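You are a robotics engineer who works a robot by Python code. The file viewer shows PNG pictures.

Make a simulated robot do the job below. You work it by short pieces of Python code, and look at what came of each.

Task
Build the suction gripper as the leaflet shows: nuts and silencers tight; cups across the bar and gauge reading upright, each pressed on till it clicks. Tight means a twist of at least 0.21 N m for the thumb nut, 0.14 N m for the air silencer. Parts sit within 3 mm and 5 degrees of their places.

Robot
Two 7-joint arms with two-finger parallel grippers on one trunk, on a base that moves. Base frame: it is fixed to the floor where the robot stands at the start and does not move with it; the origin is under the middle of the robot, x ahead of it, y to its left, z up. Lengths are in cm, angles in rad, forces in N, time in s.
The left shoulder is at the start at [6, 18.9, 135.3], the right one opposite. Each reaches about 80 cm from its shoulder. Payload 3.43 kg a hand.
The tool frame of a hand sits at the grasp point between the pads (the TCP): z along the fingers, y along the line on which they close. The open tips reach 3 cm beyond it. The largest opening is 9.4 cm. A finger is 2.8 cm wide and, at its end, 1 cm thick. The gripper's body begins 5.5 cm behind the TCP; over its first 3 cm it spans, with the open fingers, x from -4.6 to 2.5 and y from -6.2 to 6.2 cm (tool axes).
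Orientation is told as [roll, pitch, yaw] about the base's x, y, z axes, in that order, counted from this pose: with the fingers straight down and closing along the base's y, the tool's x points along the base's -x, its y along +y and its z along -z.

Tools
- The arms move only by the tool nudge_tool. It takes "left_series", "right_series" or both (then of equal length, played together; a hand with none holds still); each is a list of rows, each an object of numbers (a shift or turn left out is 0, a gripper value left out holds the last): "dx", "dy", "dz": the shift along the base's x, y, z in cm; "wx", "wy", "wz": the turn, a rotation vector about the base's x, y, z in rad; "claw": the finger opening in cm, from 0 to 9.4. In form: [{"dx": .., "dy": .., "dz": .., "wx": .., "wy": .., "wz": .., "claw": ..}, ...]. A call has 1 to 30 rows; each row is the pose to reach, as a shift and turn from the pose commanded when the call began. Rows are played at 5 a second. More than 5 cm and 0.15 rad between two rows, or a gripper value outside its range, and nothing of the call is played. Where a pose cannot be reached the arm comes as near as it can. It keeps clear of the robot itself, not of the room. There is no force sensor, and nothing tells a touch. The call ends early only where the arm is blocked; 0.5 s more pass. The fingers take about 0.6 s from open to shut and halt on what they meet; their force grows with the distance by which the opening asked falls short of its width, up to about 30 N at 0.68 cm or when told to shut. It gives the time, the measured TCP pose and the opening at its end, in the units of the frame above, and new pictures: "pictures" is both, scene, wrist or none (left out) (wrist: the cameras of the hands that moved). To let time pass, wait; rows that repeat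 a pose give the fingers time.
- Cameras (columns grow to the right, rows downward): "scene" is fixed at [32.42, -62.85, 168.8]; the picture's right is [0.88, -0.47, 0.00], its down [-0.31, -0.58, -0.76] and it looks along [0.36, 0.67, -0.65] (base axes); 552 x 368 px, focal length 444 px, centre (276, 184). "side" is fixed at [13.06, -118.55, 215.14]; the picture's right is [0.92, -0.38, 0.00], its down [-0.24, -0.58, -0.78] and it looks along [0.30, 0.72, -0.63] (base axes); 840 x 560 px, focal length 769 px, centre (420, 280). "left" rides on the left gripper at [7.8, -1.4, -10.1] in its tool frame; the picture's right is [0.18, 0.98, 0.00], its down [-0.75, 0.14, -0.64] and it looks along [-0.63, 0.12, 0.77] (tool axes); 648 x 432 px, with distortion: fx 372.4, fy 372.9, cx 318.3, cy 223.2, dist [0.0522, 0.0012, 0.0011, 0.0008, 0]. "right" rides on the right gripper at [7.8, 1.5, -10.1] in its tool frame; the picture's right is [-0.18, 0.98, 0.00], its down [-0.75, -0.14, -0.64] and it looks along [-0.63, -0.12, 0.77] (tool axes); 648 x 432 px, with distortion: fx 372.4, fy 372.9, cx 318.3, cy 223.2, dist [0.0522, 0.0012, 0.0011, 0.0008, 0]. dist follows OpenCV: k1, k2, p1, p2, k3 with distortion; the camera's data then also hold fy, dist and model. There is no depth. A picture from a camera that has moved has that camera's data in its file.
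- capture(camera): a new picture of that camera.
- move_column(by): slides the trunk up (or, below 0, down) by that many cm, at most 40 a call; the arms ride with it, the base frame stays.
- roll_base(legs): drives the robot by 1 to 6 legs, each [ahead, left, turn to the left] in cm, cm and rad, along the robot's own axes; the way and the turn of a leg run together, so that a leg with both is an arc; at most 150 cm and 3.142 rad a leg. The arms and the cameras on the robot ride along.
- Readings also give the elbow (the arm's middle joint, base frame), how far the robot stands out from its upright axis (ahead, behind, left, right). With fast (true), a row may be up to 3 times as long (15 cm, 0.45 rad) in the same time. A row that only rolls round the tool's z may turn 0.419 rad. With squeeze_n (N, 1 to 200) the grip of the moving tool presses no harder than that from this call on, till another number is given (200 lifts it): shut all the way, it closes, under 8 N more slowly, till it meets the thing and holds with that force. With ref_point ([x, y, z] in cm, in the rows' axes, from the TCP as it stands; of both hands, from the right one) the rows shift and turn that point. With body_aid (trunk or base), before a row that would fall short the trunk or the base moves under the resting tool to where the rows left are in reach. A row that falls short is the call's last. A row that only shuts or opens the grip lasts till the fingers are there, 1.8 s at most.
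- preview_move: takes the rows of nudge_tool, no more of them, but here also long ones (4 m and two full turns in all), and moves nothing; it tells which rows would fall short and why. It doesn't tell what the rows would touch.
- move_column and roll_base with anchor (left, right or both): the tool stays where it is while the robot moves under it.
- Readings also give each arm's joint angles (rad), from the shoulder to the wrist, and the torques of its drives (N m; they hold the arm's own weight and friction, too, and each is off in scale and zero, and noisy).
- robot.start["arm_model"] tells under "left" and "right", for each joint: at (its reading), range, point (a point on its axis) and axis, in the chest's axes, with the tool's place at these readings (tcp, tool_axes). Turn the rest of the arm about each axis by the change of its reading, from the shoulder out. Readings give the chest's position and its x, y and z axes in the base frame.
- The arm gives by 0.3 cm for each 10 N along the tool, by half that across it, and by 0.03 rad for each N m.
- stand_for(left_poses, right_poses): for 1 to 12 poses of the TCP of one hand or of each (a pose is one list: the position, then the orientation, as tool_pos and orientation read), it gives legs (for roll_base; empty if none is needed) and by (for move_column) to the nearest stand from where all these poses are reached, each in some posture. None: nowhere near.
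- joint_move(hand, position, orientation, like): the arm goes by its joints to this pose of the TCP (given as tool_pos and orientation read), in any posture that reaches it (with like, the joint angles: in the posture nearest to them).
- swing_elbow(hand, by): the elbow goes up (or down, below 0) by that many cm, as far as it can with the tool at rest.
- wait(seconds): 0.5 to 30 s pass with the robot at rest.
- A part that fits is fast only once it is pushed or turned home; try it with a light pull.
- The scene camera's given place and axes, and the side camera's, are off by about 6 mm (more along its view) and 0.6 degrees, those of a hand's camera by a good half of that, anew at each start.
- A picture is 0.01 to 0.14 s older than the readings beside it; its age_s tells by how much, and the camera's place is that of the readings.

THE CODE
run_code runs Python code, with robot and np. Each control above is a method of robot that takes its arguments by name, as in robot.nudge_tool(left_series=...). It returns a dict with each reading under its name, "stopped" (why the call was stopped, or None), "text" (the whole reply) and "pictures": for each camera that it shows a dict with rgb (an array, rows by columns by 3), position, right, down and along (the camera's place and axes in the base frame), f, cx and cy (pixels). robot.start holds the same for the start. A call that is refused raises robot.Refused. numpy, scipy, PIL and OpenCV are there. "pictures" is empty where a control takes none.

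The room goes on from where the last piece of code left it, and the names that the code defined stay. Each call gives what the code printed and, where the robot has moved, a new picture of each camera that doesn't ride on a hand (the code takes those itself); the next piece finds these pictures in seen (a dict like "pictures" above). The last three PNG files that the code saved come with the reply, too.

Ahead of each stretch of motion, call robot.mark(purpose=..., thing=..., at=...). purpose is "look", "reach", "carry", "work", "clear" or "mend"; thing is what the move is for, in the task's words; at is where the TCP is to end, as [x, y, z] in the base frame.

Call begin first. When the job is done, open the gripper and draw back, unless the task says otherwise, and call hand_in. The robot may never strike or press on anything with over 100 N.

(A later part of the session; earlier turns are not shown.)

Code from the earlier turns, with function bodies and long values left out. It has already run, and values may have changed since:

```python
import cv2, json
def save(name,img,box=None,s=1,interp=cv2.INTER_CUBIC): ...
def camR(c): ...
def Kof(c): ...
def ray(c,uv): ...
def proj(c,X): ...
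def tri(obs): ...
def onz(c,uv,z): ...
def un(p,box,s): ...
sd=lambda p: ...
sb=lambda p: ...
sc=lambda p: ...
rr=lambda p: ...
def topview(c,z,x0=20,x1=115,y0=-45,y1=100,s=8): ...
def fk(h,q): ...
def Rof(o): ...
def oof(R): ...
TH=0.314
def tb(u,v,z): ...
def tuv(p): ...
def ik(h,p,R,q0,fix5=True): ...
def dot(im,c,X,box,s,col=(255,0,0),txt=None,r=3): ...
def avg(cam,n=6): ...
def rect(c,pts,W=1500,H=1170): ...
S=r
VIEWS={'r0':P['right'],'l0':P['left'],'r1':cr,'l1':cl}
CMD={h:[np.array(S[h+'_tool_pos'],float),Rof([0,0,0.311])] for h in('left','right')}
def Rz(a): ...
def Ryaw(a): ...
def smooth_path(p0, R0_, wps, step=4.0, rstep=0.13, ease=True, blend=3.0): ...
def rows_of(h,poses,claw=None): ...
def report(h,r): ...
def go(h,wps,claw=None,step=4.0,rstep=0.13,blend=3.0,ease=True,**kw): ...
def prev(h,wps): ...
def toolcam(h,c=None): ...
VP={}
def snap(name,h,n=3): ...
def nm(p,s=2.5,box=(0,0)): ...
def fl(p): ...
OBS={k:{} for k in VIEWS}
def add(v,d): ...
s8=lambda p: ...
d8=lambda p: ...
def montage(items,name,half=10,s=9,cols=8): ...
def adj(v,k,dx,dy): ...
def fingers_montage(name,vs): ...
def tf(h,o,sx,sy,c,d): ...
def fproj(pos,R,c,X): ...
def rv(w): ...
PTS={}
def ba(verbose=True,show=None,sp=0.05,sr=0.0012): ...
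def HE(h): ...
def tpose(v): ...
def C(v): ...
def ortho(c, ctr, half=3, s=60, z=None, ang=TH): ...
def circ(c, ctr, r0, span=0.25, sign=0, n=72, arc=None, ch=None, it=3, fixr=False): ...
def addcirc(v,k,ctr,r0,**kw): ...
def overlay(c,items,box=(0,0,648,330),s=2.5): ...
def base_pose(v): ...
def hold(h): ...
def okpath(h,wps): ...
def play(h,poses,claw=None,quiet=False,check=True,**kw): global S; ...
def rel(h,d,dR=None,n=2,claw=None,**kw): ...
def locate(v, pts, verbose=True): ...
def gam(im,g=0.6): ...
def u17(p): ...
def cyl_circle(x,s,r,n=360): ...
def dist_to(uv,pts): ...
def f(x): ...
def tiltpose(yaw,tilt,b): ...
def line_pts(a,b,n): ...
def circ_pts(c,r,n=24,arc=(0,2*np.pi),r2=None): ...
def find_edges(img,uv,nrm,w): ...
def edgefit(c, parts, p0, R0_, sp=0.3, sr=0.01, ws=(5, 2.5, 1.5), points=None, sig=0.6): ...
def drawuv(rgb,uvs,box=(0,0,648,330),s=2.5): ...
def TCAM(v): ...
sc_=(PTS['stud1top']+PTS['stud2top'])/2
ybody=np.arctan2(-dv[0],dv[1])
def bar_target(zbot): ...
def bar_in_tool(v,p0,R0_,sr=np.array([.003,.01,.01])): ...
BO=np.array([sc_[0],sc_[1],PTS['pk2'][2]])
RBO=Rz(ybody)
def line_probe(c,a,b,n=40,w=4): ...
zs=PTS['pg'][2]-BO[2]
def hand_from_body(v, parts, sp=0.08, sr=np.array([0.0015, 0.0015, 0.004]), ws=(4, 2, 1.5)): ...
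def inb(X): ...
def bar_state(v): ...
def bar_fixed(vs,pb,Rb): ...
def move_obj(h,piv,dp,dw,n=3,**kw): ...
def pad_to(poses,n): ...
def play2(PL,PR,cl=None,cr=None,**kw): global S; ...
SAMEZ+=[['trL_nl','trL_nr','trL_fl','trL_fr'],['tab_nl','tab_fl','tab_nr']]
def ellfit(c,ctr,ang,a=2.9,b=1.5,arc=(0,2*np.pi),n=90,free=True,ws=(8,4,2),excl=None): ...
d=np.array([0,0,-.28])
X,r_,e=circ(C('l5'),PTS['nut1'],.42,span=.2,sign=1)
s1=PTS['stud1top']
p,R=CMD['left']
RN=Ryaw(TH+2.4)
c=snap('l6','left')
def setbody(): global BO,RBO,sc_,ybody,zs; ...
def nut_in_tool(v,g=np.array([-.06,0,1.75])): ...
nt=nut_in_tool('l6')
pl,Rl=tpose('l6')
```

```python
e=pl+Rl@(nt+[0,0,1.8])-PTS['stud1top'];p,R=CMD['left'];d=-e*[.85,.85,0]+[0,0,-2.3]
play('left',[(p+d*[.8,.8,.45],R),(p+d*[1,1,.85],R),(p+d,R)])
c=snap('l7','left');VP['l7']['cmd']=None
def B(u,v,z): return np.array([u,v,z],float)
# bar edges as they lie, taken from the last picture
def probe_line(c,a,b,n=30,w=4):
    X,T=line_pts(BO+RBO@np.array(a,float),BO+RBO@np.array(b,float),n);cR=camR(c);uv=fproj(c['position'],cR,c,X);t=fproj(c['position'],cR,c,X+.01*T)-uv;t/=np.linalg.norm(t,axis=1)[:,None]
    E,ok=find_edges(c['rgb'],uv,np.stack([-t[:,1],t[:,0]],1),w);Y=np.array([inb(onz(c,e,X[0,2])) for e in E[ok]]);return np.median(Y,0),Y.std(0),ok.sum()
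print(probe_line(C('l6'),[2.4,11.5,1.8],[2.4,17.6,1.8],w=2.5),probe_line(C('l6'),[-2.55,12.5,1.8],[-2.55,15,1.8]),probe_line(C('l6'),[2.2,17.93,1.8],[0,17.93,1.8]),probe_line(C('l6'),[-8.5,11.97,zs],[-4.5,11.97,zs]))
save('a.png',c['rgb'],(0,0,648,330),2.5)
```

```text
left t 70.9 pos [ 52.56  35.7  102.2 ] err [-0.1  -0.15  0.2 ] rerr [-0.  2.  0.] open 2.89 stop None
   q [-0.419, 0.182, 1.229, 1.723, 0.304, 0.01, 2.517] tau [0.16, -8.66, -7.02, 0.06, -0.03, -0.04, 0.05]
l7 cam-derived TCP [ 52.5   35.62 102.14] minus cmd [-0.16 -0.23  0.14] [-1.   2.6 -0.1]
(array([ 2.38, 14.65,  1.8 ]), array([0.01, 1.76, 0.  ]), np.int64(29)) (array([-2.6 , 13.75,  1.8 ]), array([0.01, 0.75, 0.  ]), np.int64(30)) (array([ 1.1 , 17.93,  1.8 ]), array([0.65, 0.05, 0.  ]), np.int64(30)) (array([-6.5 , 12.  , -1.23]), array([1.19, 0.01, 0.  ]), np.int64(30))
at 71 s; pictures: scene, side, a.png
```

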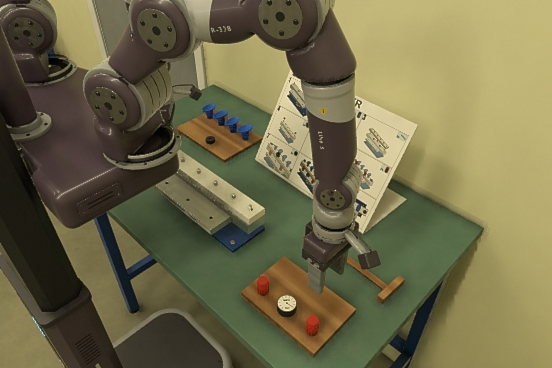

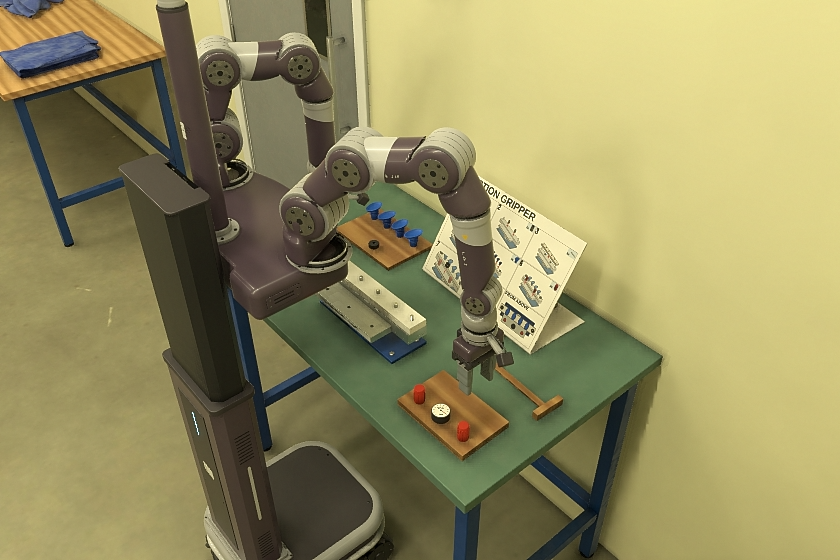

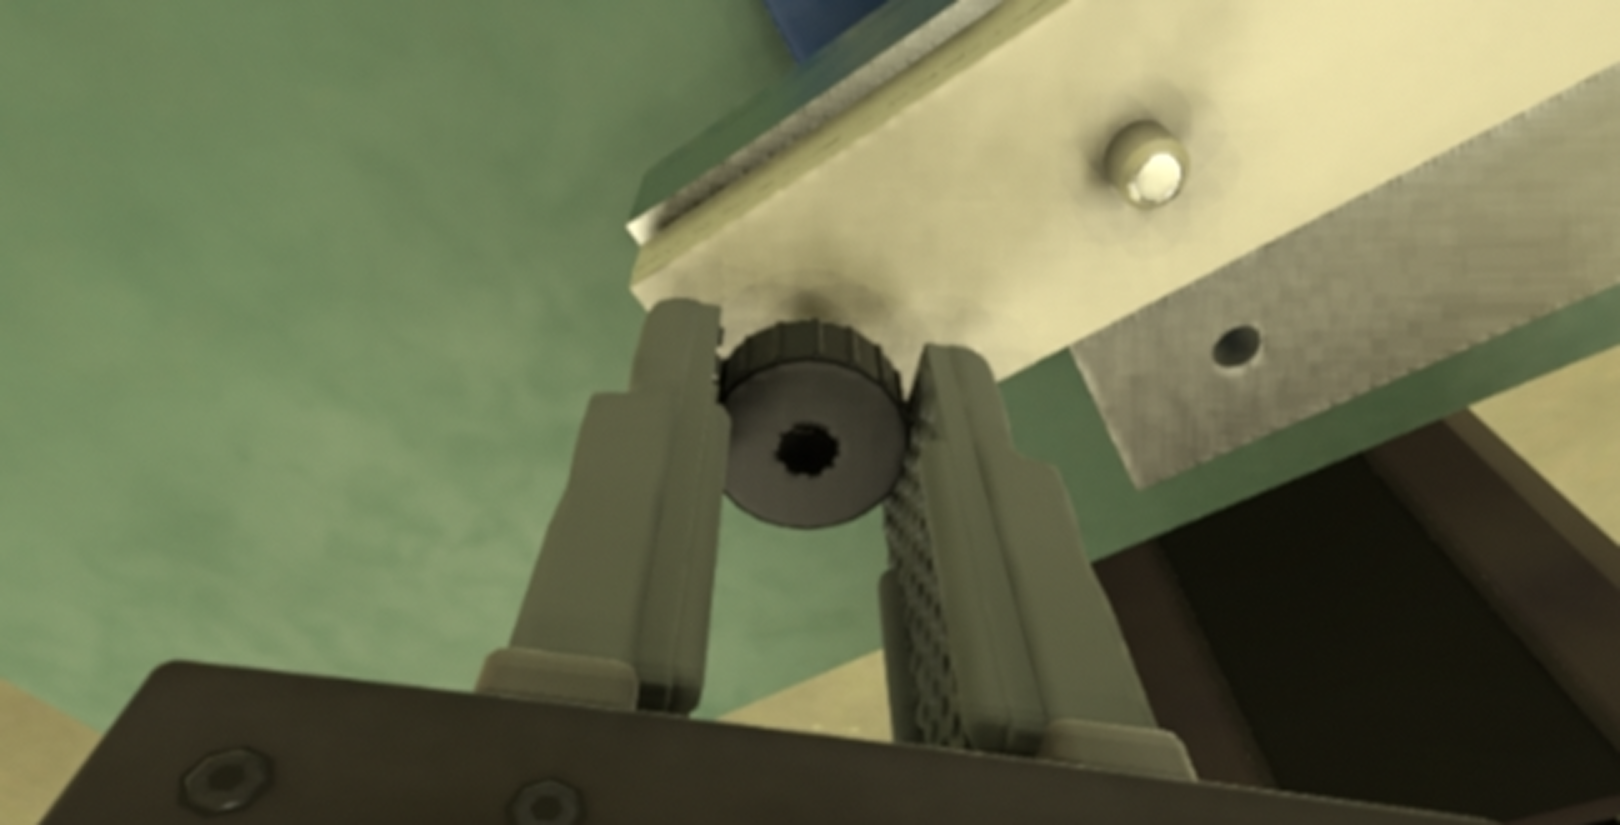

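```python
BAR=dict(u=-.045,v=-.07,s=-.0045)
def barpt(u,v,z): return [u+BAR['u']+BAR['s']*v,v+BAR['v'],z]
EXTRA_BOX=[]   # body-frame boxes of mounted parts
def hitbox(o,X,lo,hi):
    d=X-o;d[np.abs(d)<1e-9]=1e-9;t1=(np.array(lo)-o)/d;t2=(np.array(hi)-o)/d
    tn=np.minimum(t1,t2).max(1);tf_=np.maximum(t1,t2).min(1);return (tn<tf_)&(tn<.995)&(tf_>0)
def asm_parts(ports=('pg','ps1','ps2')):
    L=[line_pts([2.8,-17.8,0],[2.8,17.8,0],90),line_pts(barpt(2.49,-17.8,1.8),barpt(2.49,17.8,1.8),120),line_pts(barpt(-2.49,-17.8,1.8),barpt(-2.49,17.8,1.8),120),
       line_pts(barpt(-2.3,18,1.8),barpt(2.3,18,1.8),20),line_pts(barpt(-2.3,-18,1.8),barpt(2.3,-18,1.8),20),
       line_pts([-8.96,-11.8,zs],[-8.96,11.8,zs],70),line_pts([-8.8,12,zs],[-3,12,zs],25),line_pts([-8.8,-12,zs],[-3,-12,zs],25)]
    return L+[circ_pts(inb(PTS[k]),.47,24) for k in ports]
def visible(v,X,held=None):
    p0,R0_=base_pose(v);t=HE(VP[v]['h']);o=VP[v]['open'];Xw=X@RBO.T+BO;Xt=(Xw-p0)@R0_;oc=t['position'];ob=inb(p0+R0_@oc);hid=np.zeros(len(X),bool);m=.25
    for lo,hi in[([-1.5-m,o/2-m,-6],[1.5+m,o/2+1.7+m,3+m]),([-1.5-m,-o/2-1.7-m,-6],[1.5+m,-o/2+m,3+m]),([-5,-7,-9],[2.6,7,-5.15])]+([held] if held else []): hid|=hitbox(oc,Xt.copy(),lo,hi)
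    for lo,hi in[([-2.45,-17.9,0],[2.3,17.8,1.7]),([-2.7,-17.9,-3.5],[2.7,17.9,-.05])]+EXTRA_BOX+[([-.7,y-.7,1.8],[.7,y+.7,3.1]) for y in(-16,-10.05,-3.35,3.35,10.05,16)]: hid|=hitbox(ob,X.copy(),lo,hi)
    uv=fproj(oc,camR(t),t,Xt);hid|=((Xt-oc)@t['along']<2)|(uv[:,0]<4)|(uv[:,0]>643)|(uv[:,1]<4)|(uv[:,1]>427)
    return ~hid
PORTS=['pg','ps1','ps2']
def loc(v,held=None,draw=None,**kw):
    L=asm_parts(PORTS);X=np.vstack([a for a,b in L]);T=np.vstack([b for a,b in L]);ok=visible(v,X,held)
    p,R,uv=hand_from_body(v,[(X[ok],T[ok])],**kw)
    if draw: save(draw,drawuv(VIEWS[v]['rgb'],[uv]))
    return p,R
NUTBOX=([-1.8,-1.8,1.4],[1.8,1.8,3.7])
for v in('l6','l7'):
    pl,Rl=loc(v,NUTBOX,'a.png',sp=.12);print(v,'nut bottom - stud',pl+Rl@(nt+[0,0,1.8])-PTS['stud1top'],Rl[:,2]*1000)
```

```text
hand fit n 145 / 146 med 0.09 d [-0.04 -0.01  0.02] [-0.3  0.8 -0.6] sd [0.01 0.02 0.03] [1.4 1.3 1.2]
l6 nut bottom - stud [-0.23 -0.02  2.7 ] [   -1.25    -1.88 -1000.  ]
  hand fit n 136 / 137 med 0.12 d [-0.04  0.01 -0.03] [-0.4  0.8 -0.5] sd [0.01 0.02 0.03] [1.4 1.4 1.6]
l7 nut bottom - stud [ 0.06 -0.12  0.41] [  -3.26   -0.92 -999.99]
at 71 s; pictures: a.png
```

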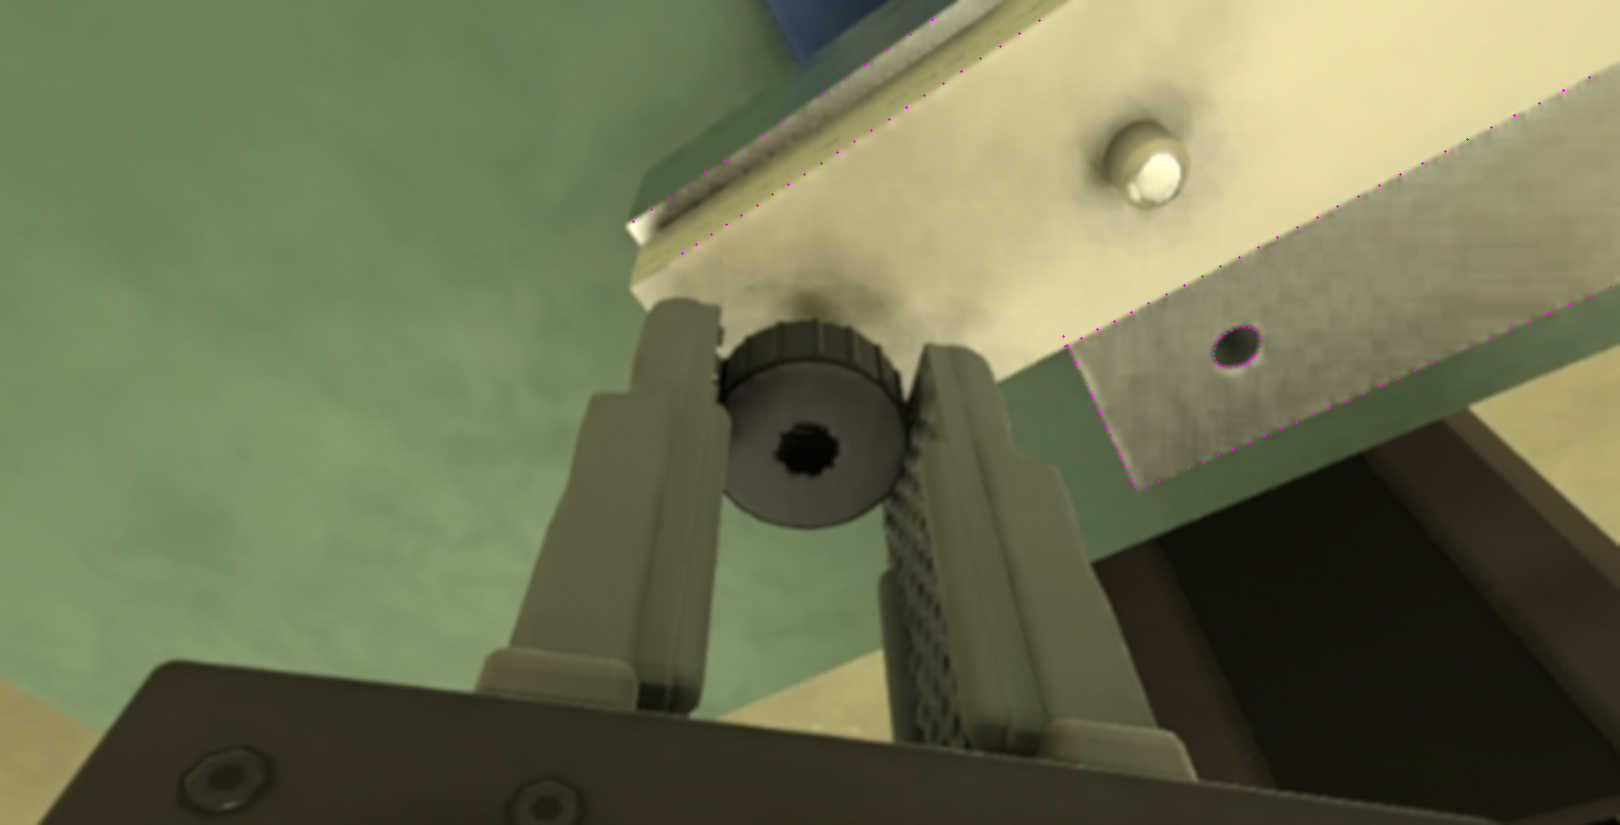

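```python
def taus(h,n=6):
    T=np.array([robot.capture(camera=h)[h+'_joint torques'] for i in range(n)]);return T.mean(0),T.std(0)
t0,sd0=taus('left');print(t0,sd0)
p,R=CMD['left'];d=np.array([-.05,.1,-.7])
play('left',[(p+d*[1,1,.3],R),(p+d*[1,1,.65],R),(p+d,R)])
c=snap('l8','left');VP['l8']['cmd']=None
t1,_=taus('left');print(t1-t0)
pl,Rl=loc('l8',NUTBOX,'a.png',sp=.12);nt8=nut_in_tool('l8');print('nut bottom - stud',pl+Rl@(nt+[0,0,1.8])-PTS['stud1top'],Rl[:,2]*1000)
```

```text
Traceback (most recent call last):
  File "code69", line 4, in <module>
    t0,sd0=taus('left');print(t0,sd0)
           ~~~~^^^^^^^^
  File "code69", line 3, in taus
    T=np.array([robot.capture(camera=h)[h+'_joint torques'] for i in range(n)]);return T.mean(0),T.std(0)
                ~~~~~~~~~~~~~~~~~~~~~~~^^^^^^^^^^^^^^^^^^^^
KeyError: 'left_joint torques'
at 71 s; pictures: none, as the robot has not moved
```

```python
t0=np.array(S['left_joint torques'])
p,R=CMD['left'];d=np.array([-.05,.1,-.7])
play('left',[(p+d*[1,1,.3],R),(p+d*[1,1,.65],R),(p+d,R)])
c=snap('l8','left');VP['l8']['cmd']=None
print(np.array(S['left_joint torques'])-t0)
pl,Rl=loc('l8',NUTBOX,'a.png',sp=.12);nt8=nut_in_tool('l8');print('nut bottom - stud',pl+Rl@(nt+[0,0,1.8])-PTS['stud1top'],Rl[:,2]*1000)
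```

```text
left t 71.9 pos [ 52.6   35.85 101.33] err [-0.01 -0.1   0.03] rerr [-2.  3. -2.] open 2.89 stop None
   q [-0.408, 0.182, 1.278, 1.672, 0.304, 0.014, 2.506] tau [0.5, -9.22, -7.2, -0.52, 0.01, -0.44, 0.04]
l8 cam-derived TCP [ 52.4   35.8  101.42] minus cmd [-0.21 -0.16  0.12] [-1.2  1.8 -2.9]
[ 0.34 -0.56 -0.18 -0.58  0.04 -0.4  -0.01]
  hand fit n 133 / 133 med 0.14 d [-0.04  0.01 -0.02] [-0.8  2.8  1.1] sd [0.01 0.02 0.03] [1.6 1.9 1.8]
 nut hole [-0.04  0.01  1.75] 0.448 rim [-0.04 -0.    1.75] 0.006
nut bottom - stud [ 0.03  0.05 -0.36] [  -5.21   -2.32 -999.98]
at 72 s; pictures: scene, side, a.png
```

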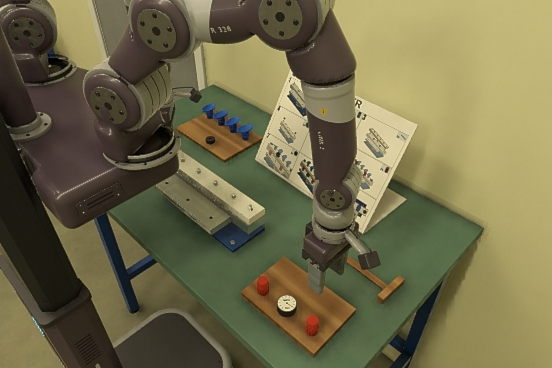

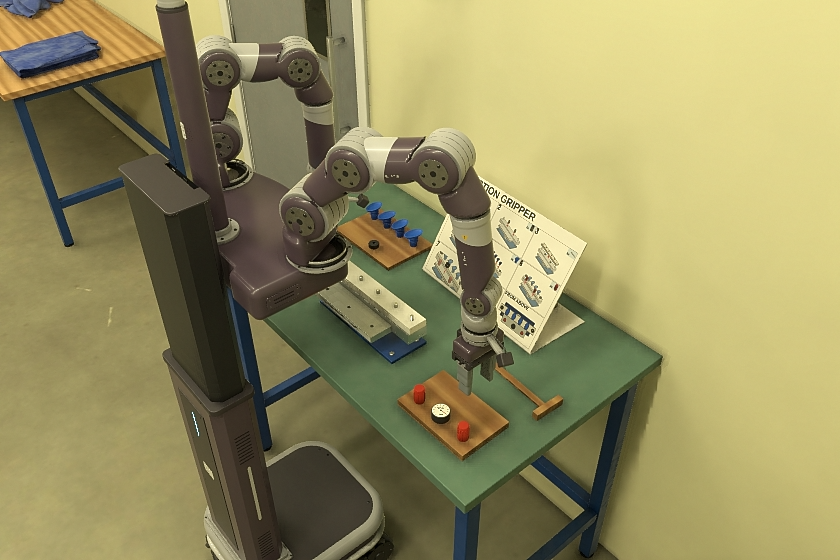

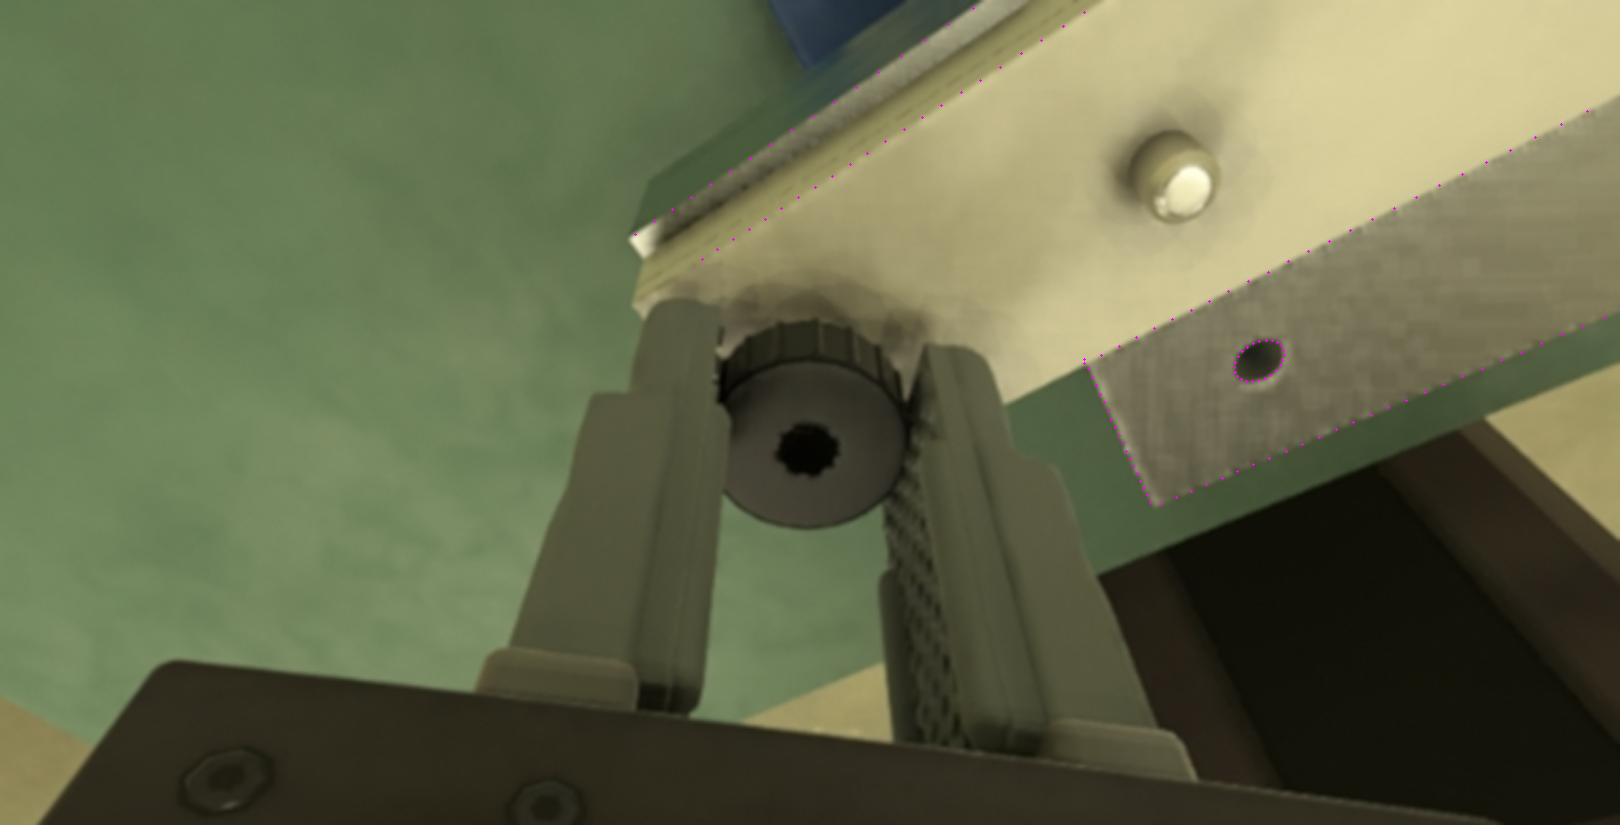

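```python
def nutstate(v,stud,h='left',draw='a.png'):
    snap(v,h);VP[v]['cmd']=None
    pl,Rl=loc(v,NUTBOX,draw,sp=.12);n_=nut_in_tool(v,nt.copy())
    print('nut bottom - stud',pl+Rl@(nt+[0,0,1.8])-PTS[stud],'tilt',Rl[:2,2]*1000,'true-cmd',pl-CMD[h][0]);return pl,Rl
p,R=CMD['left'];d=np.array([-.04,-.02,-.45])
play('left',[(p+d*[1,1,.5],R),(p+d,R)])
pl,Rl=nutstate('l9','stud1top')
```

```text
left t 72.6 pos [ 52.36  35.73 100.96] err [-0.21 -0.2   0.11] rerr [-3.  1. -2.] open 2.89 stop None
   q [-0.407, 0.175, 1.314, 1.641, 0.307, 0.014, 2.503] tau [1.22, -8.82, -6.79, -0.08, -0.04, -0.32, 0.06]
l9 cam-derived TCP [ 52.37  35.83 100.86] minus cmd [-0.2  -0.1   0.01] [-2.8  1.8 -1.4]
  hand fit n 130 / 131 med 0.15 d [ 0.04  0.07 -0.  ] [-0.4  1.5  0.9] sd [0.01 0.02 0.03] [1.5 1.6 1.7]
 nut hole [-0.04  0.01  1.75] 0.451 rim [-0.03 -0.    1.75] 0.005
nut bottom - stud [-0.02  0.06 -0.81] tilt [-3.02 -3.17] true-cmd [-0.17 -0.08  0.06]
at 73 s; pictures: scene, side, a.png
```

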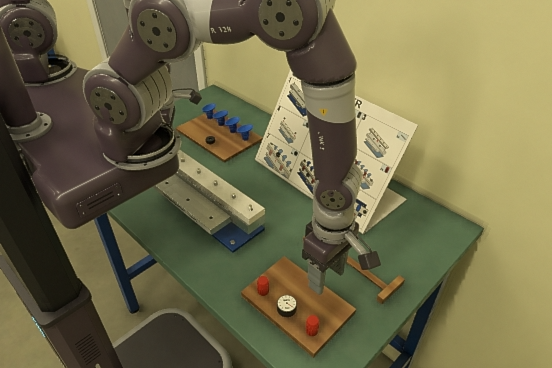

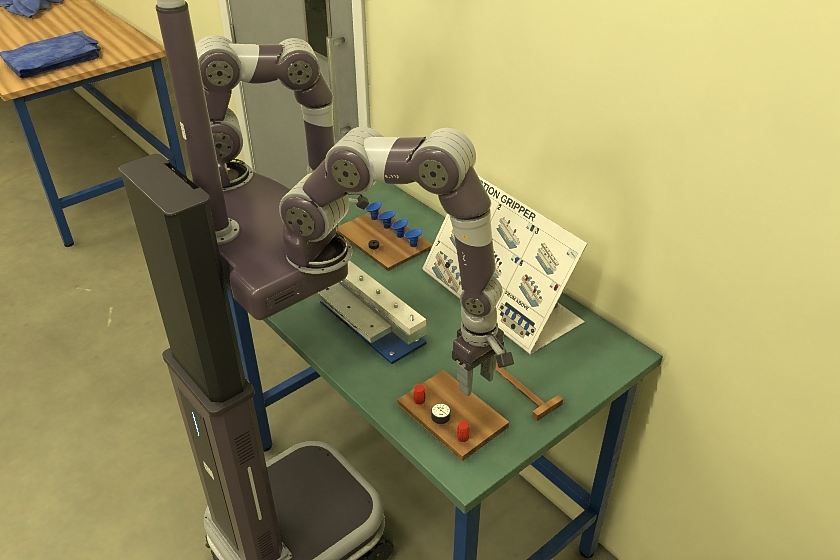

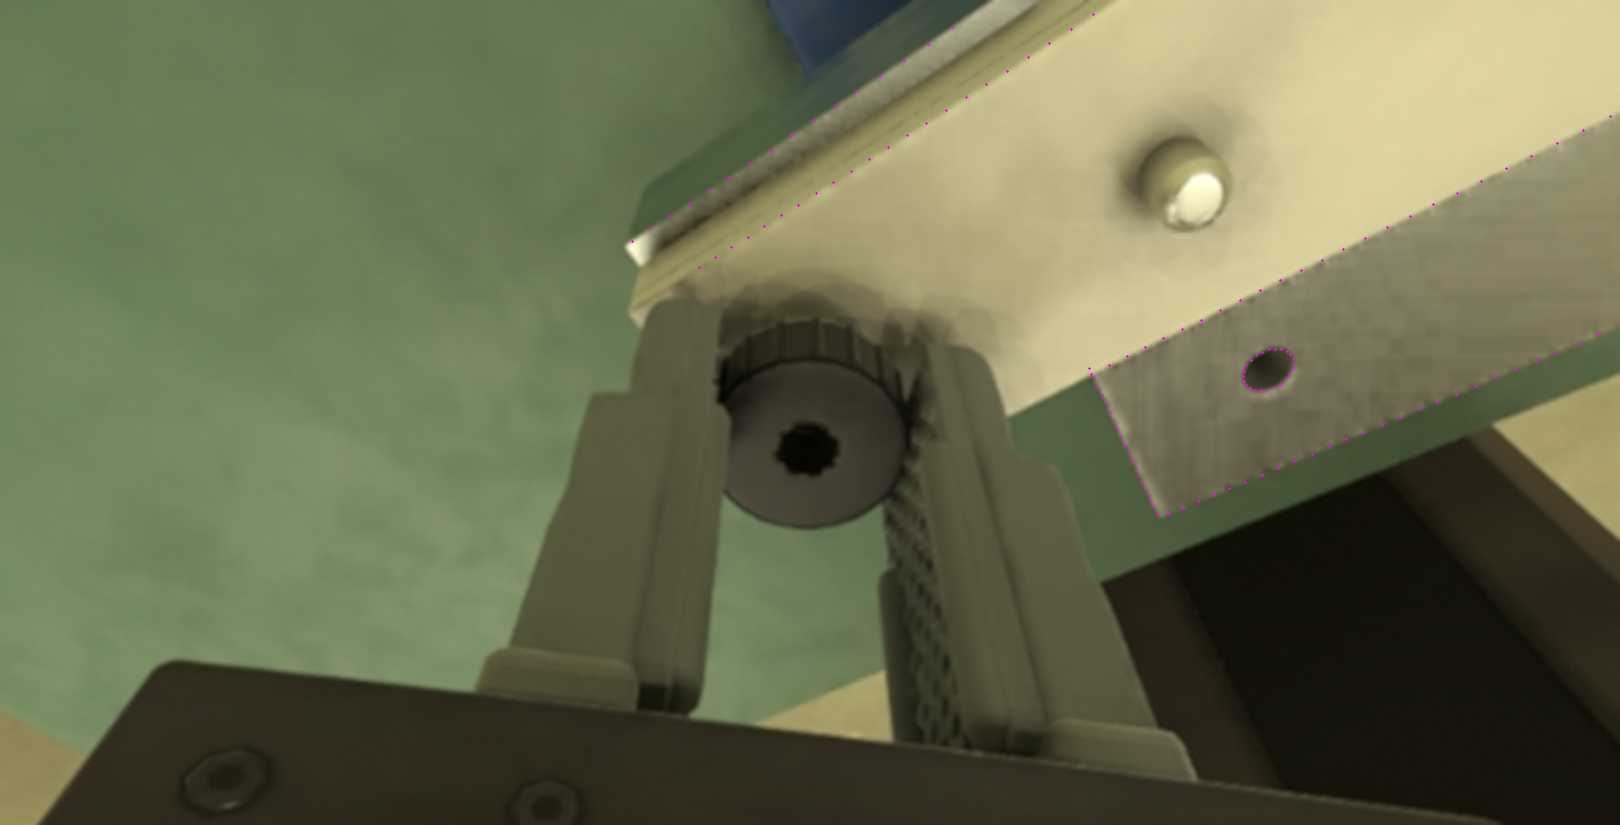

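```python
p,R=CMD['left'];d=np.array([-.02,-.06,-.45])
play('left',[(p+d*[1,1,.5],R),(p+d,R)])
pl,Rl=nutstate('l10','stud1top')
```

```text
left t 73.2 pos [ 52.37  35.78 100.86] err [-0.18 -0.09  0.46] rerr [-0.  2. -2.] open 2.89 stop None
   q [-0.412, 0.183, 1.314, 1.634, 0.309, 0.01, 2.503] tau [1.28, -6.1, -5.73, 0.01, -0.06, -0.59, 0.11]
l10 cam-derived TCP [ 52.35  35.83 100.62] minus cmd [-0.2  -0.04  0.22] [-3.1 -0.1 -1.1]
  hand fit n 127 / 129 med 0.13 d [0.01 0.02 0.  ] [-0.4  1.1  1.1] sd [0.01 0.02 0.03] [1.4 1.4 1.8]
 nut hole [-0.04  0.01  1.75] 0.448 rim [-0.02 -0.01  1.75] 0.006
nut bottom - stud [-0.05  0.03 -0.98] tilt [-2.19 -1.97] true-cmd [-0.18 -0.05  0.34]
at 73 s; pictures: scene, side, a.png
```

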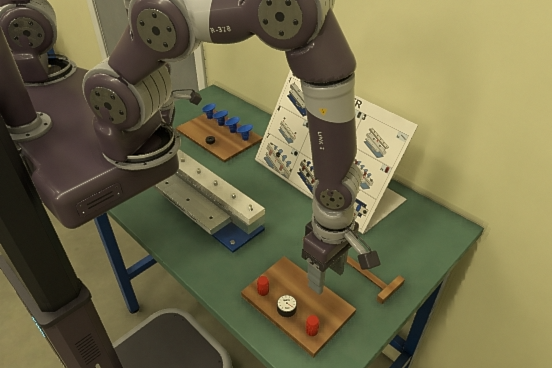

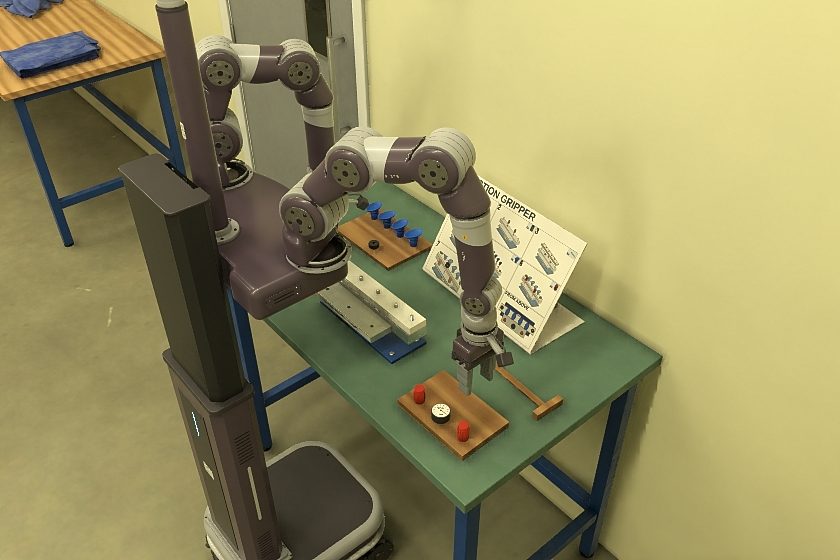

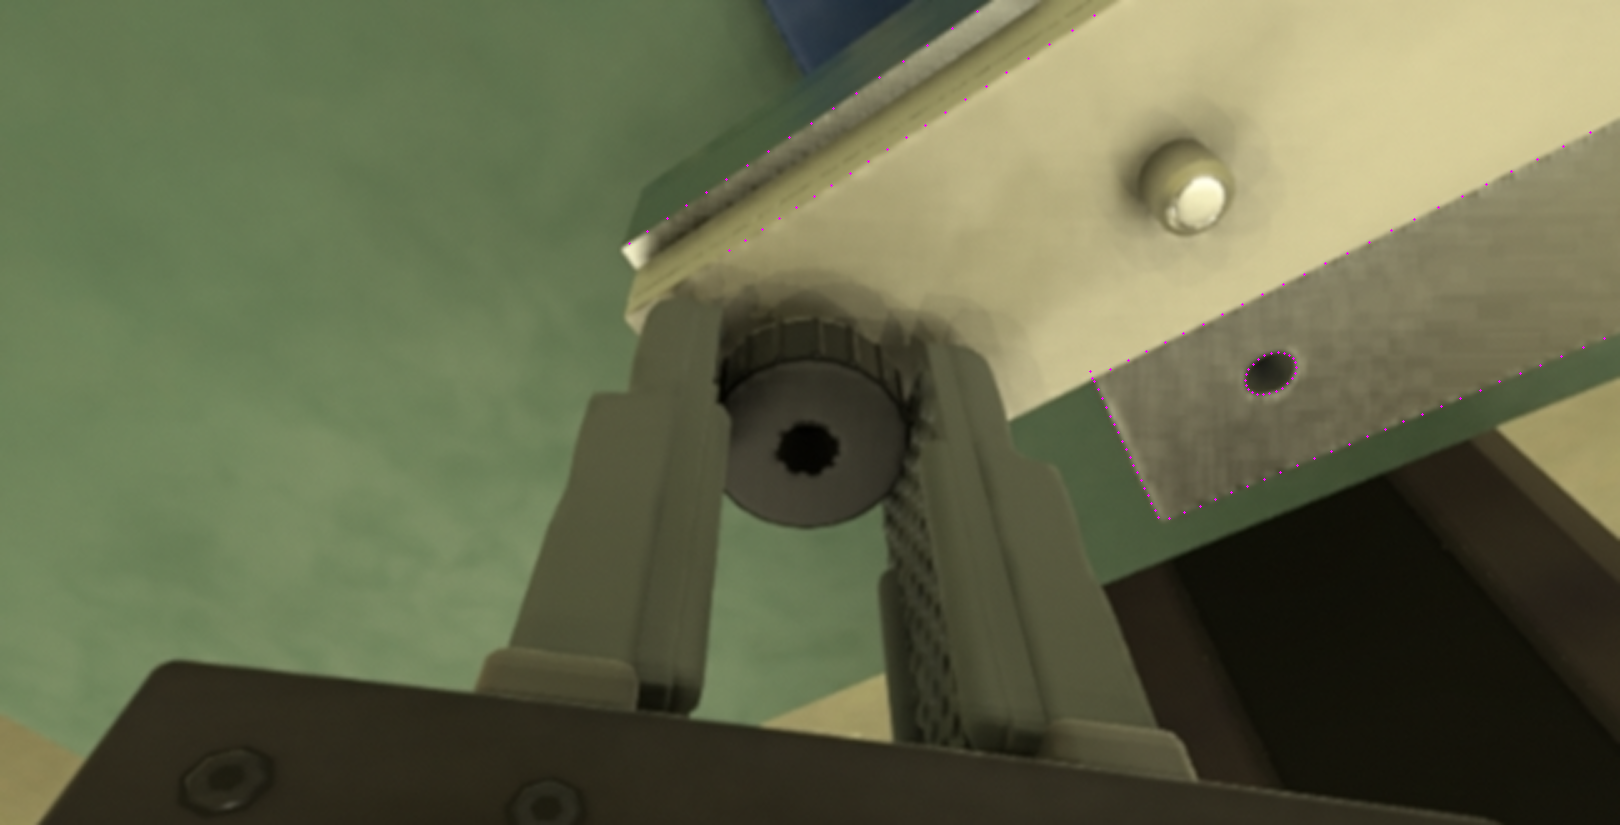

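```python
def turn(h,ang,dz=0,off=None,claw=None,step=.40,**kw):
    p,R=CMD[h];off=np.zeros(3) if off is None else np.array(off)*[1,1,0]
    n=max(1,int(np.ceil(abs(ang)/step+(.8 if abs(ang)>.8 else 0))));w=np.ones(n)
    if n>=3: w[0]=.6;w[-1]=.6
    t=np.cumsum(w)/w.sum();poses=[]
    for s in t:
        Rn=R@Rz(-ang*s);poses.append((p+R@off-Rn@off+np.array([0,0,dz*s]),Rn))   # ang>0: anticlockwise from above
    return play(h,poses,claw,**kw)
print([l for l in S['text'].split('\n') if 'allow' in l])
robot.mark(purpose="work",thing="first thumb nut, screw it down",at=[float(x) for x in CMD['left'][0]])
turn('left',-2.8,off=nt,squeeze_n=14)
pl,Rl=nutstate('l11','stud1top')
print([l for l in S['text'].split('\n') if 'allow' in l])
```

```text
["left joints allow a turn about the tool's z of: [6.283, -2.967]"]
left t 75.7 pos [ 52.34  35.82 100.63] err [-0.13 -0.07  0.23] rerr [ 7. -1.  1.] open 2.94 stop None
   q [-0.414, 0.36, 1.114, 1.765, 0.044, -0.096, -0.026] tau [-1.0, -9.45, -6.7, 0.6, -0.57, -0.37, 0.36]
l11 cam-derived TCP [ 52.45  35.75 100.69] minus cmd [-0.03 -0.14  0.29] [ 7.2 -1.9 -0. ]
  hand fit n 86 / 86 med 0.12 d [-0.08  0.01 -0.04] [-0.1  0.8 -3.1] sd [0.01 0.01 0.03] [1.5 1.6 1.2]
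 nut hole [-0.13  0.01  1.75] 0.433 rim [-0.11 -0.    1.75] 0.01
nut bottom - stud [-0.02  0.01 -1.11] tilt [0.53 7.  ] true-cmd [-0.16 -0.1   0.22]
["left joints allow a turn about the tool's z of: [5.76, -5.76]"]
at 76 s; pictures: scene, side, a.png
```

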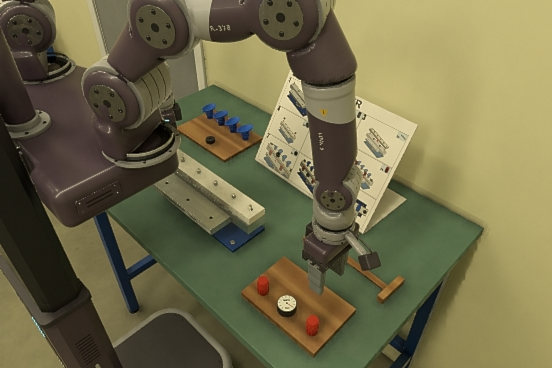

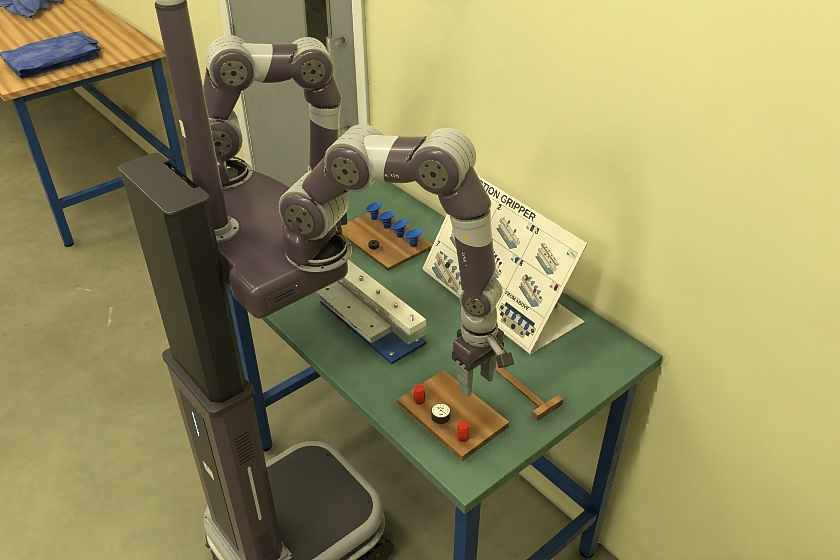

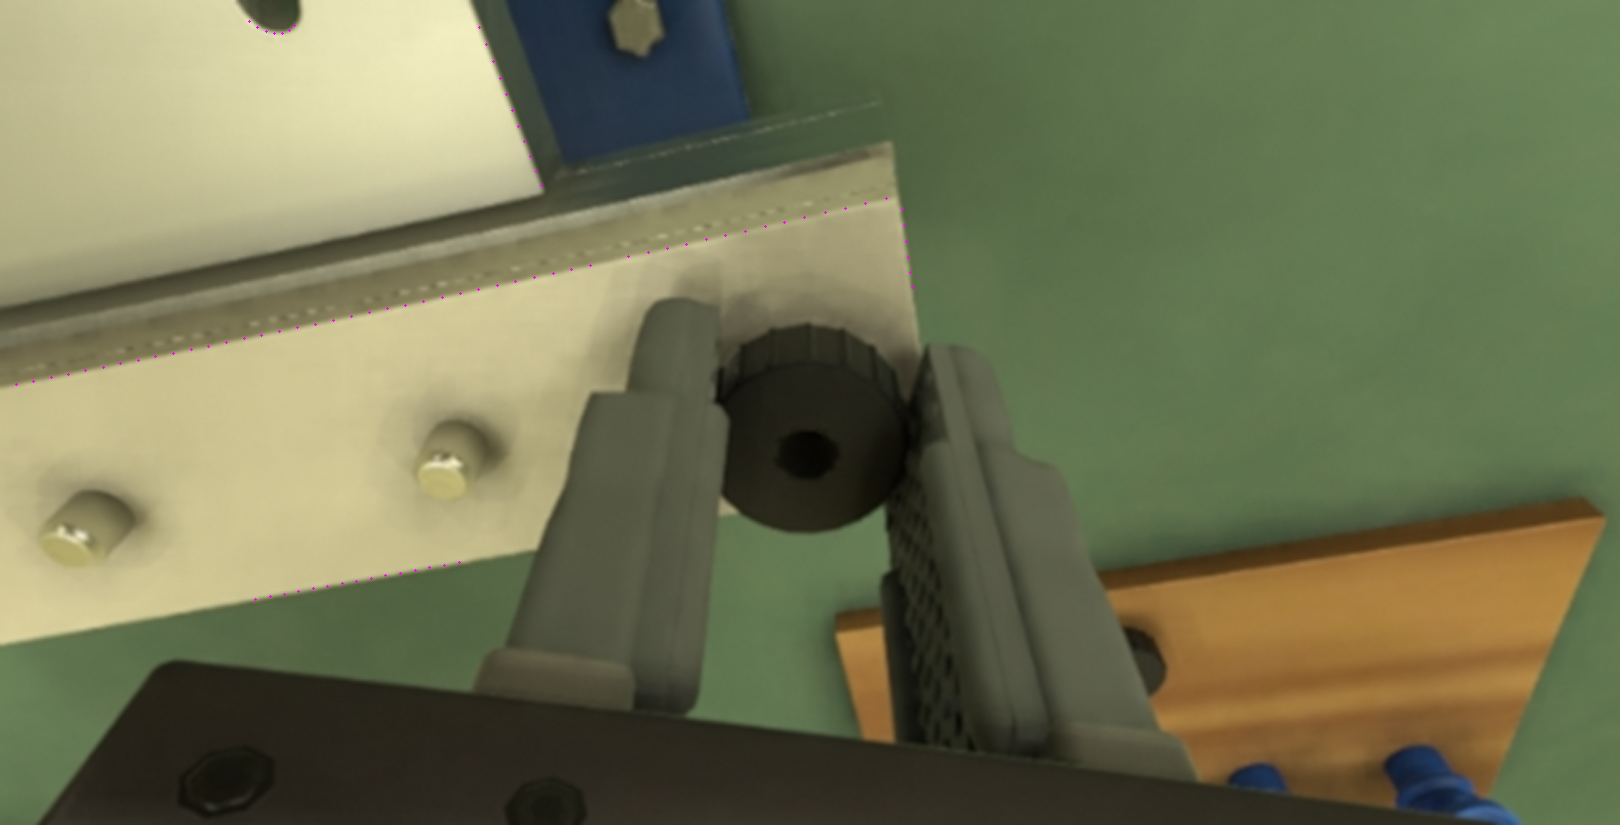

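```python
def nut_height(v,stud):
    c=C(v);s=PTS[stud];pl,Rl=tpose(v);t=TCAM(v)
    X,r_,e=circ(t,np.array([-.08,0,1.75]),1.5,span=.25,sign=1,arc=(np.pi-1.1,np.pi+1.1),fixr=True)
    Xh,rh,e=circ(t,X,.43,span=.12,sign=1)
    out=[]
    for Y in(X,Xh):
        o=c['position'];d=pl+Rl@Y-o;tt=((s-o)[:2]@d[:2])/(d[:2]@d[:2]);W=o+tt*d;out.append(W)
    print(' nut top over bar',[round(W[2]-BO[2]-1.8,3) for W in out],'lateral',(out[0]-s)[:2],'z in tool',round((Rl.T@(out[0]-pl))[2],2))
def ribs(v,name=None):
    t=TCAM(v);X,r_,e=circ(t,np.array([-.08,0,1.75]),1.5,span=.25,sign=1,arc=(np.pi-1.1,np.pi+1.1),fixr=True)
    th=np.linspace(-1.2,1.2,480);zz=np.linspace(0,1.1,90);TH_,ZZ=np.meshgrid(th,zz)
    Y=X+np.stack([1.5*np.cos(TH_),1.5*np.sin(TH_),ZZ],-1).reshape(-1,3);uv=fproj(t['position'],camR(t),t,Y).reshape(90,480,2).astype(np.float32)
    im=cv2.remap(t['rgb'],uv[...,0],uv[...,1],cv2.INTER_CUBIC).astype(float);im=np.clip((im-im.mean())/im.std()*45+128,0,255).astype(np.uint8);cv2.putText(im,v,(2,12),0,.45,(255,0,0));return im
for v in('l9','l10','l11'): nut_height(v,'stud1top')
turn('left',-2.8,off=nt)
pl,Rl=nutstate('l12','stud1top');nut_height('l12','stud1top')
save('b.png',np.vstack([ribs(v) for v in('l9','l10','l11','l12')]),s=2)
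print([l for l in S['text'].split('\n') if 'allow' in l])
```

```text
nut top over bar [np.float64(2.412), np.float64(2.42)] lateral [0.01 0.06] z in tool 1.71
 nut top over bar [np.float64(2.258), np.float64(2.287)] lateral [0.01 0.03] z in tool 1.7
 nut top over bar [np.float64(2.147), np.float64(2.185)] lateral [ 0.   -0.01] z in tool 1.68
left t 77.7 pos [ 52.49  35.77 100.64] err [-0.06 -0.13  0.24] rerr [-1. -2.  5.] open 2.91 stop None
   q [-0.41, 0.344, 1.108, 1.778, -0.024, -0.093, -2.758] tau [0.78, -8.46, -5.19, 1.42, -0.05, -0.17, 0.16]
l12 cam-derived TCP [ 52.44  35.81 100.61] minus cmd [-0.11 -0.09  0.21] [-2.2 -2.4  4.5]
  hand fit n 173 / 174 med 0.18 d [-0.06  0.01 -0.12] [-0.5  0.8  1.7] sd [0.01 0.02 0.03] [1.3 1.3 0.8]
 nut hole [-0.14  0.01  1.75] 0.445 rim [-0.13  0.    1.75] 0.007
nut bottom - stud [ 0.   -0.02 -1.22] tilt [ 1.62 -2.3 ] true-cmd [-0.14 -0.1   0.11]
 nut top over bar [np.float64(2.121), np.float64(2.135)] lateral [-0.  0.] z in tool 1.6
["left joints allow a turn about the tool's z of: [2.967, -6.283]"]
at 78 s; pictures: scene, side, a.png, b.png
```

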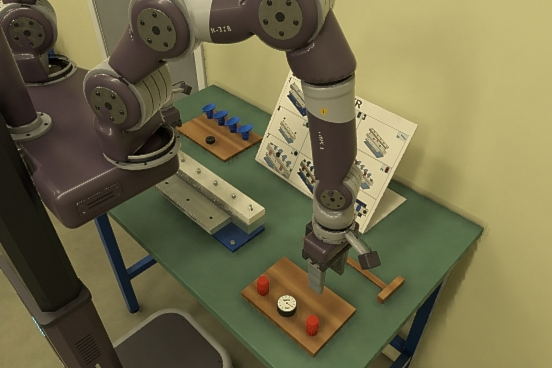

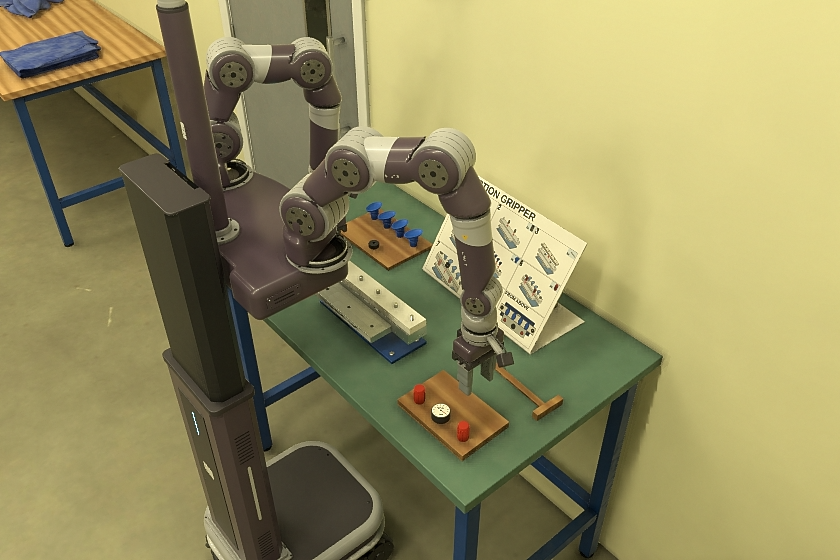

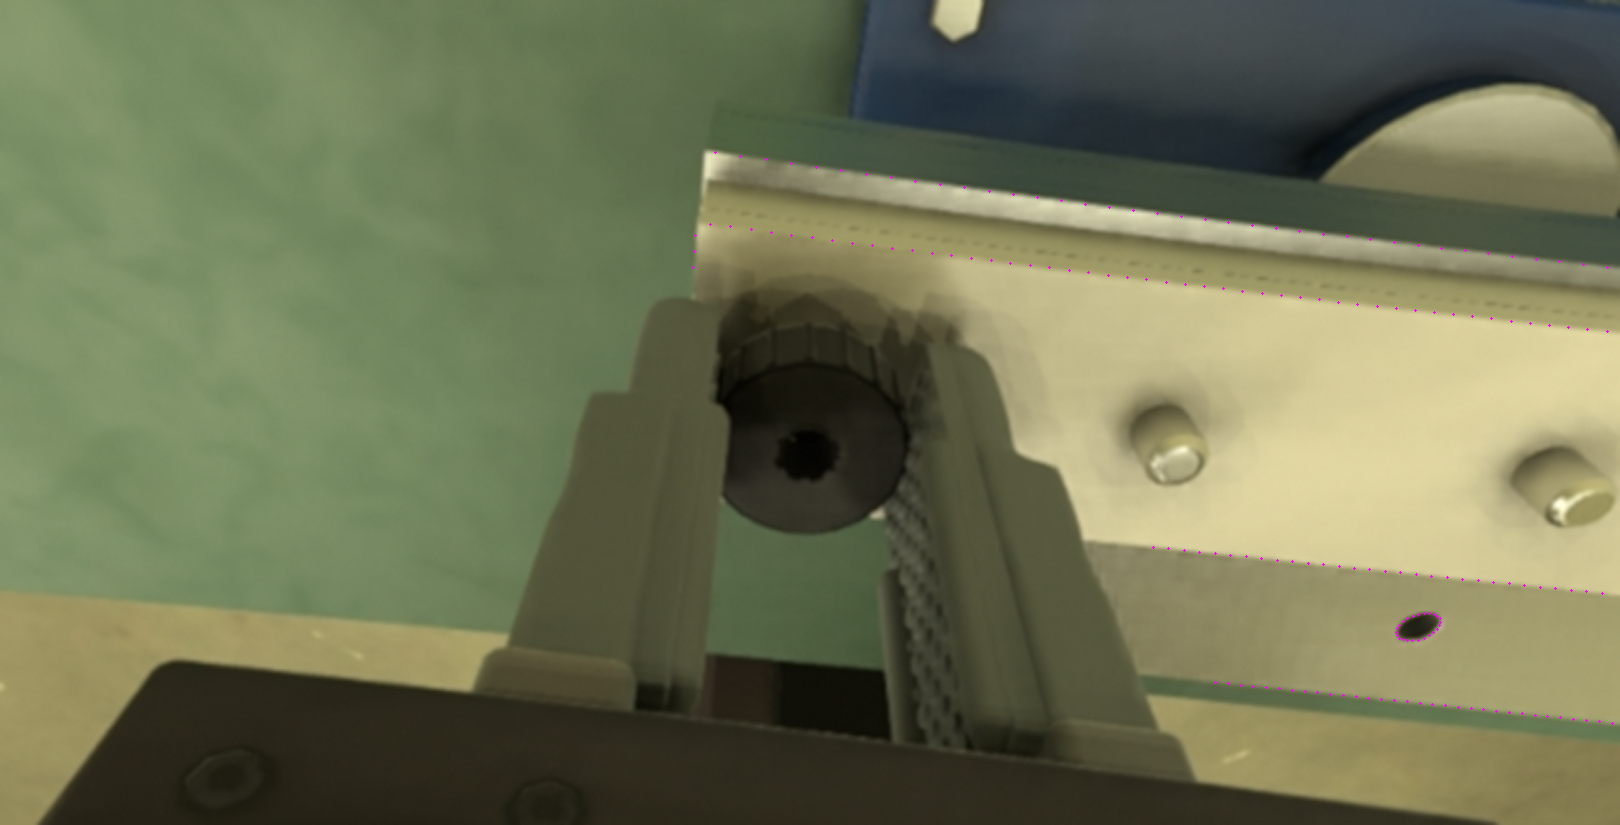

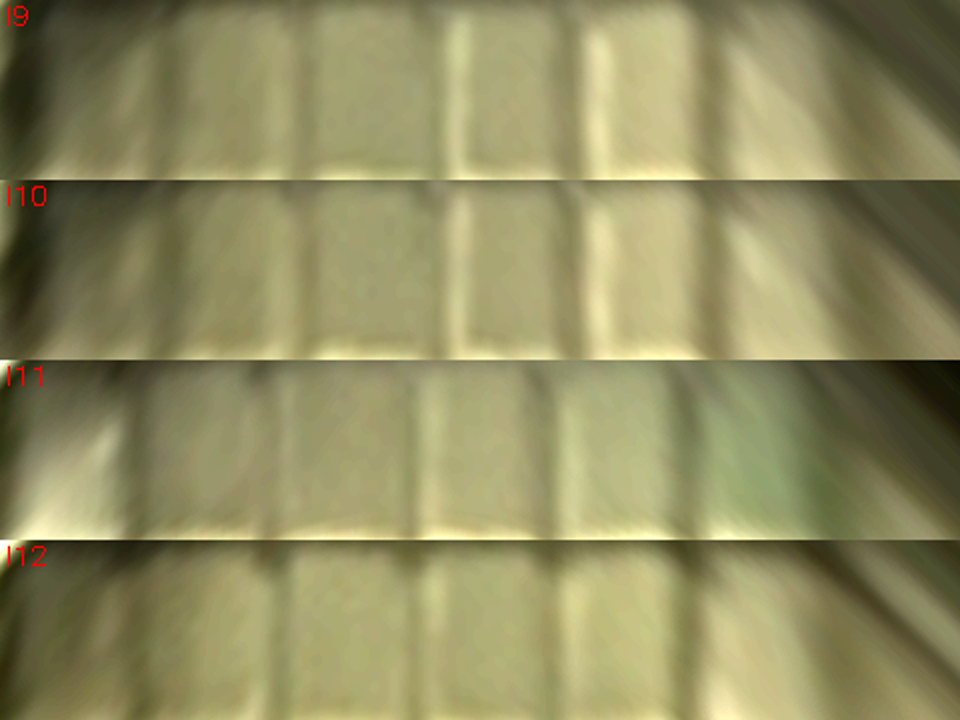

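```python
def rewind(h,ang,op,dz=0,off=None,dxy=(0,0)):
    p,R=CMD[h];off=np.zeros(3) if off is None else np.array(off)*[1,1,0]
    n=int(np.ceil(abs(ang)/.41+.8));w=np.ones(n);w[0]=.6;w[-1]=.6;t=np.r_[0,0,np.cumsum(w)/w.sum()];poses=[]
    for s in t:
        Rn=R@Rz(-ang*s);poses.append((p+R@off-Rn@off+np.array([dxy[0],dxy[1],dz])*s,Rn))
    return play(h,poses,op)
rewind('left',5.6,3.9,dz=.1,off=nt)
pl,Rl=nutstate('l13','stud1top');nut_height('l13','stud1top')
```

```text
left t 81.7 pos [ 52.35  35.71 100.64] err [-0.2  -0.16  0.14] rerr [2. 4. 6.] open 3.95 stop None
   q [-0.412, 0.344, 1.133, 1.745, -0.021, -0.077, 2.84] tau [-0.01, -8.73, -6.4, 1.17, 0.04, -0.13, 0.1]
l13 cam-derived TCP [ 52.5   35.89 100.73] minus cmd [-0.05  0.02  0.23] [-0.1  2.1  3.7]
  hand fit n 108 / 108 med 0.14 d [ 0.06  0.04 -0.04] [-0.5  2.3 -0.4] sd [0.01 0.02 0.03] [1.5 1.8 1.9]
 nut hole [-0.1   0.08  1.75] 0.44 rim [-0.09  0.06  1.75] 0.006
nut bottom - stud [ 0.05  0.05 -1.08] tilt [-5.12  0.28] true-cmd [-0.06 -0.04  0.15]
 nut top over bar [np.float64(2.123), np.float64(2.138)] lateral [0.   0.01] z in tool 1.74
at 82 s; pictures: scene, side, a.png
```

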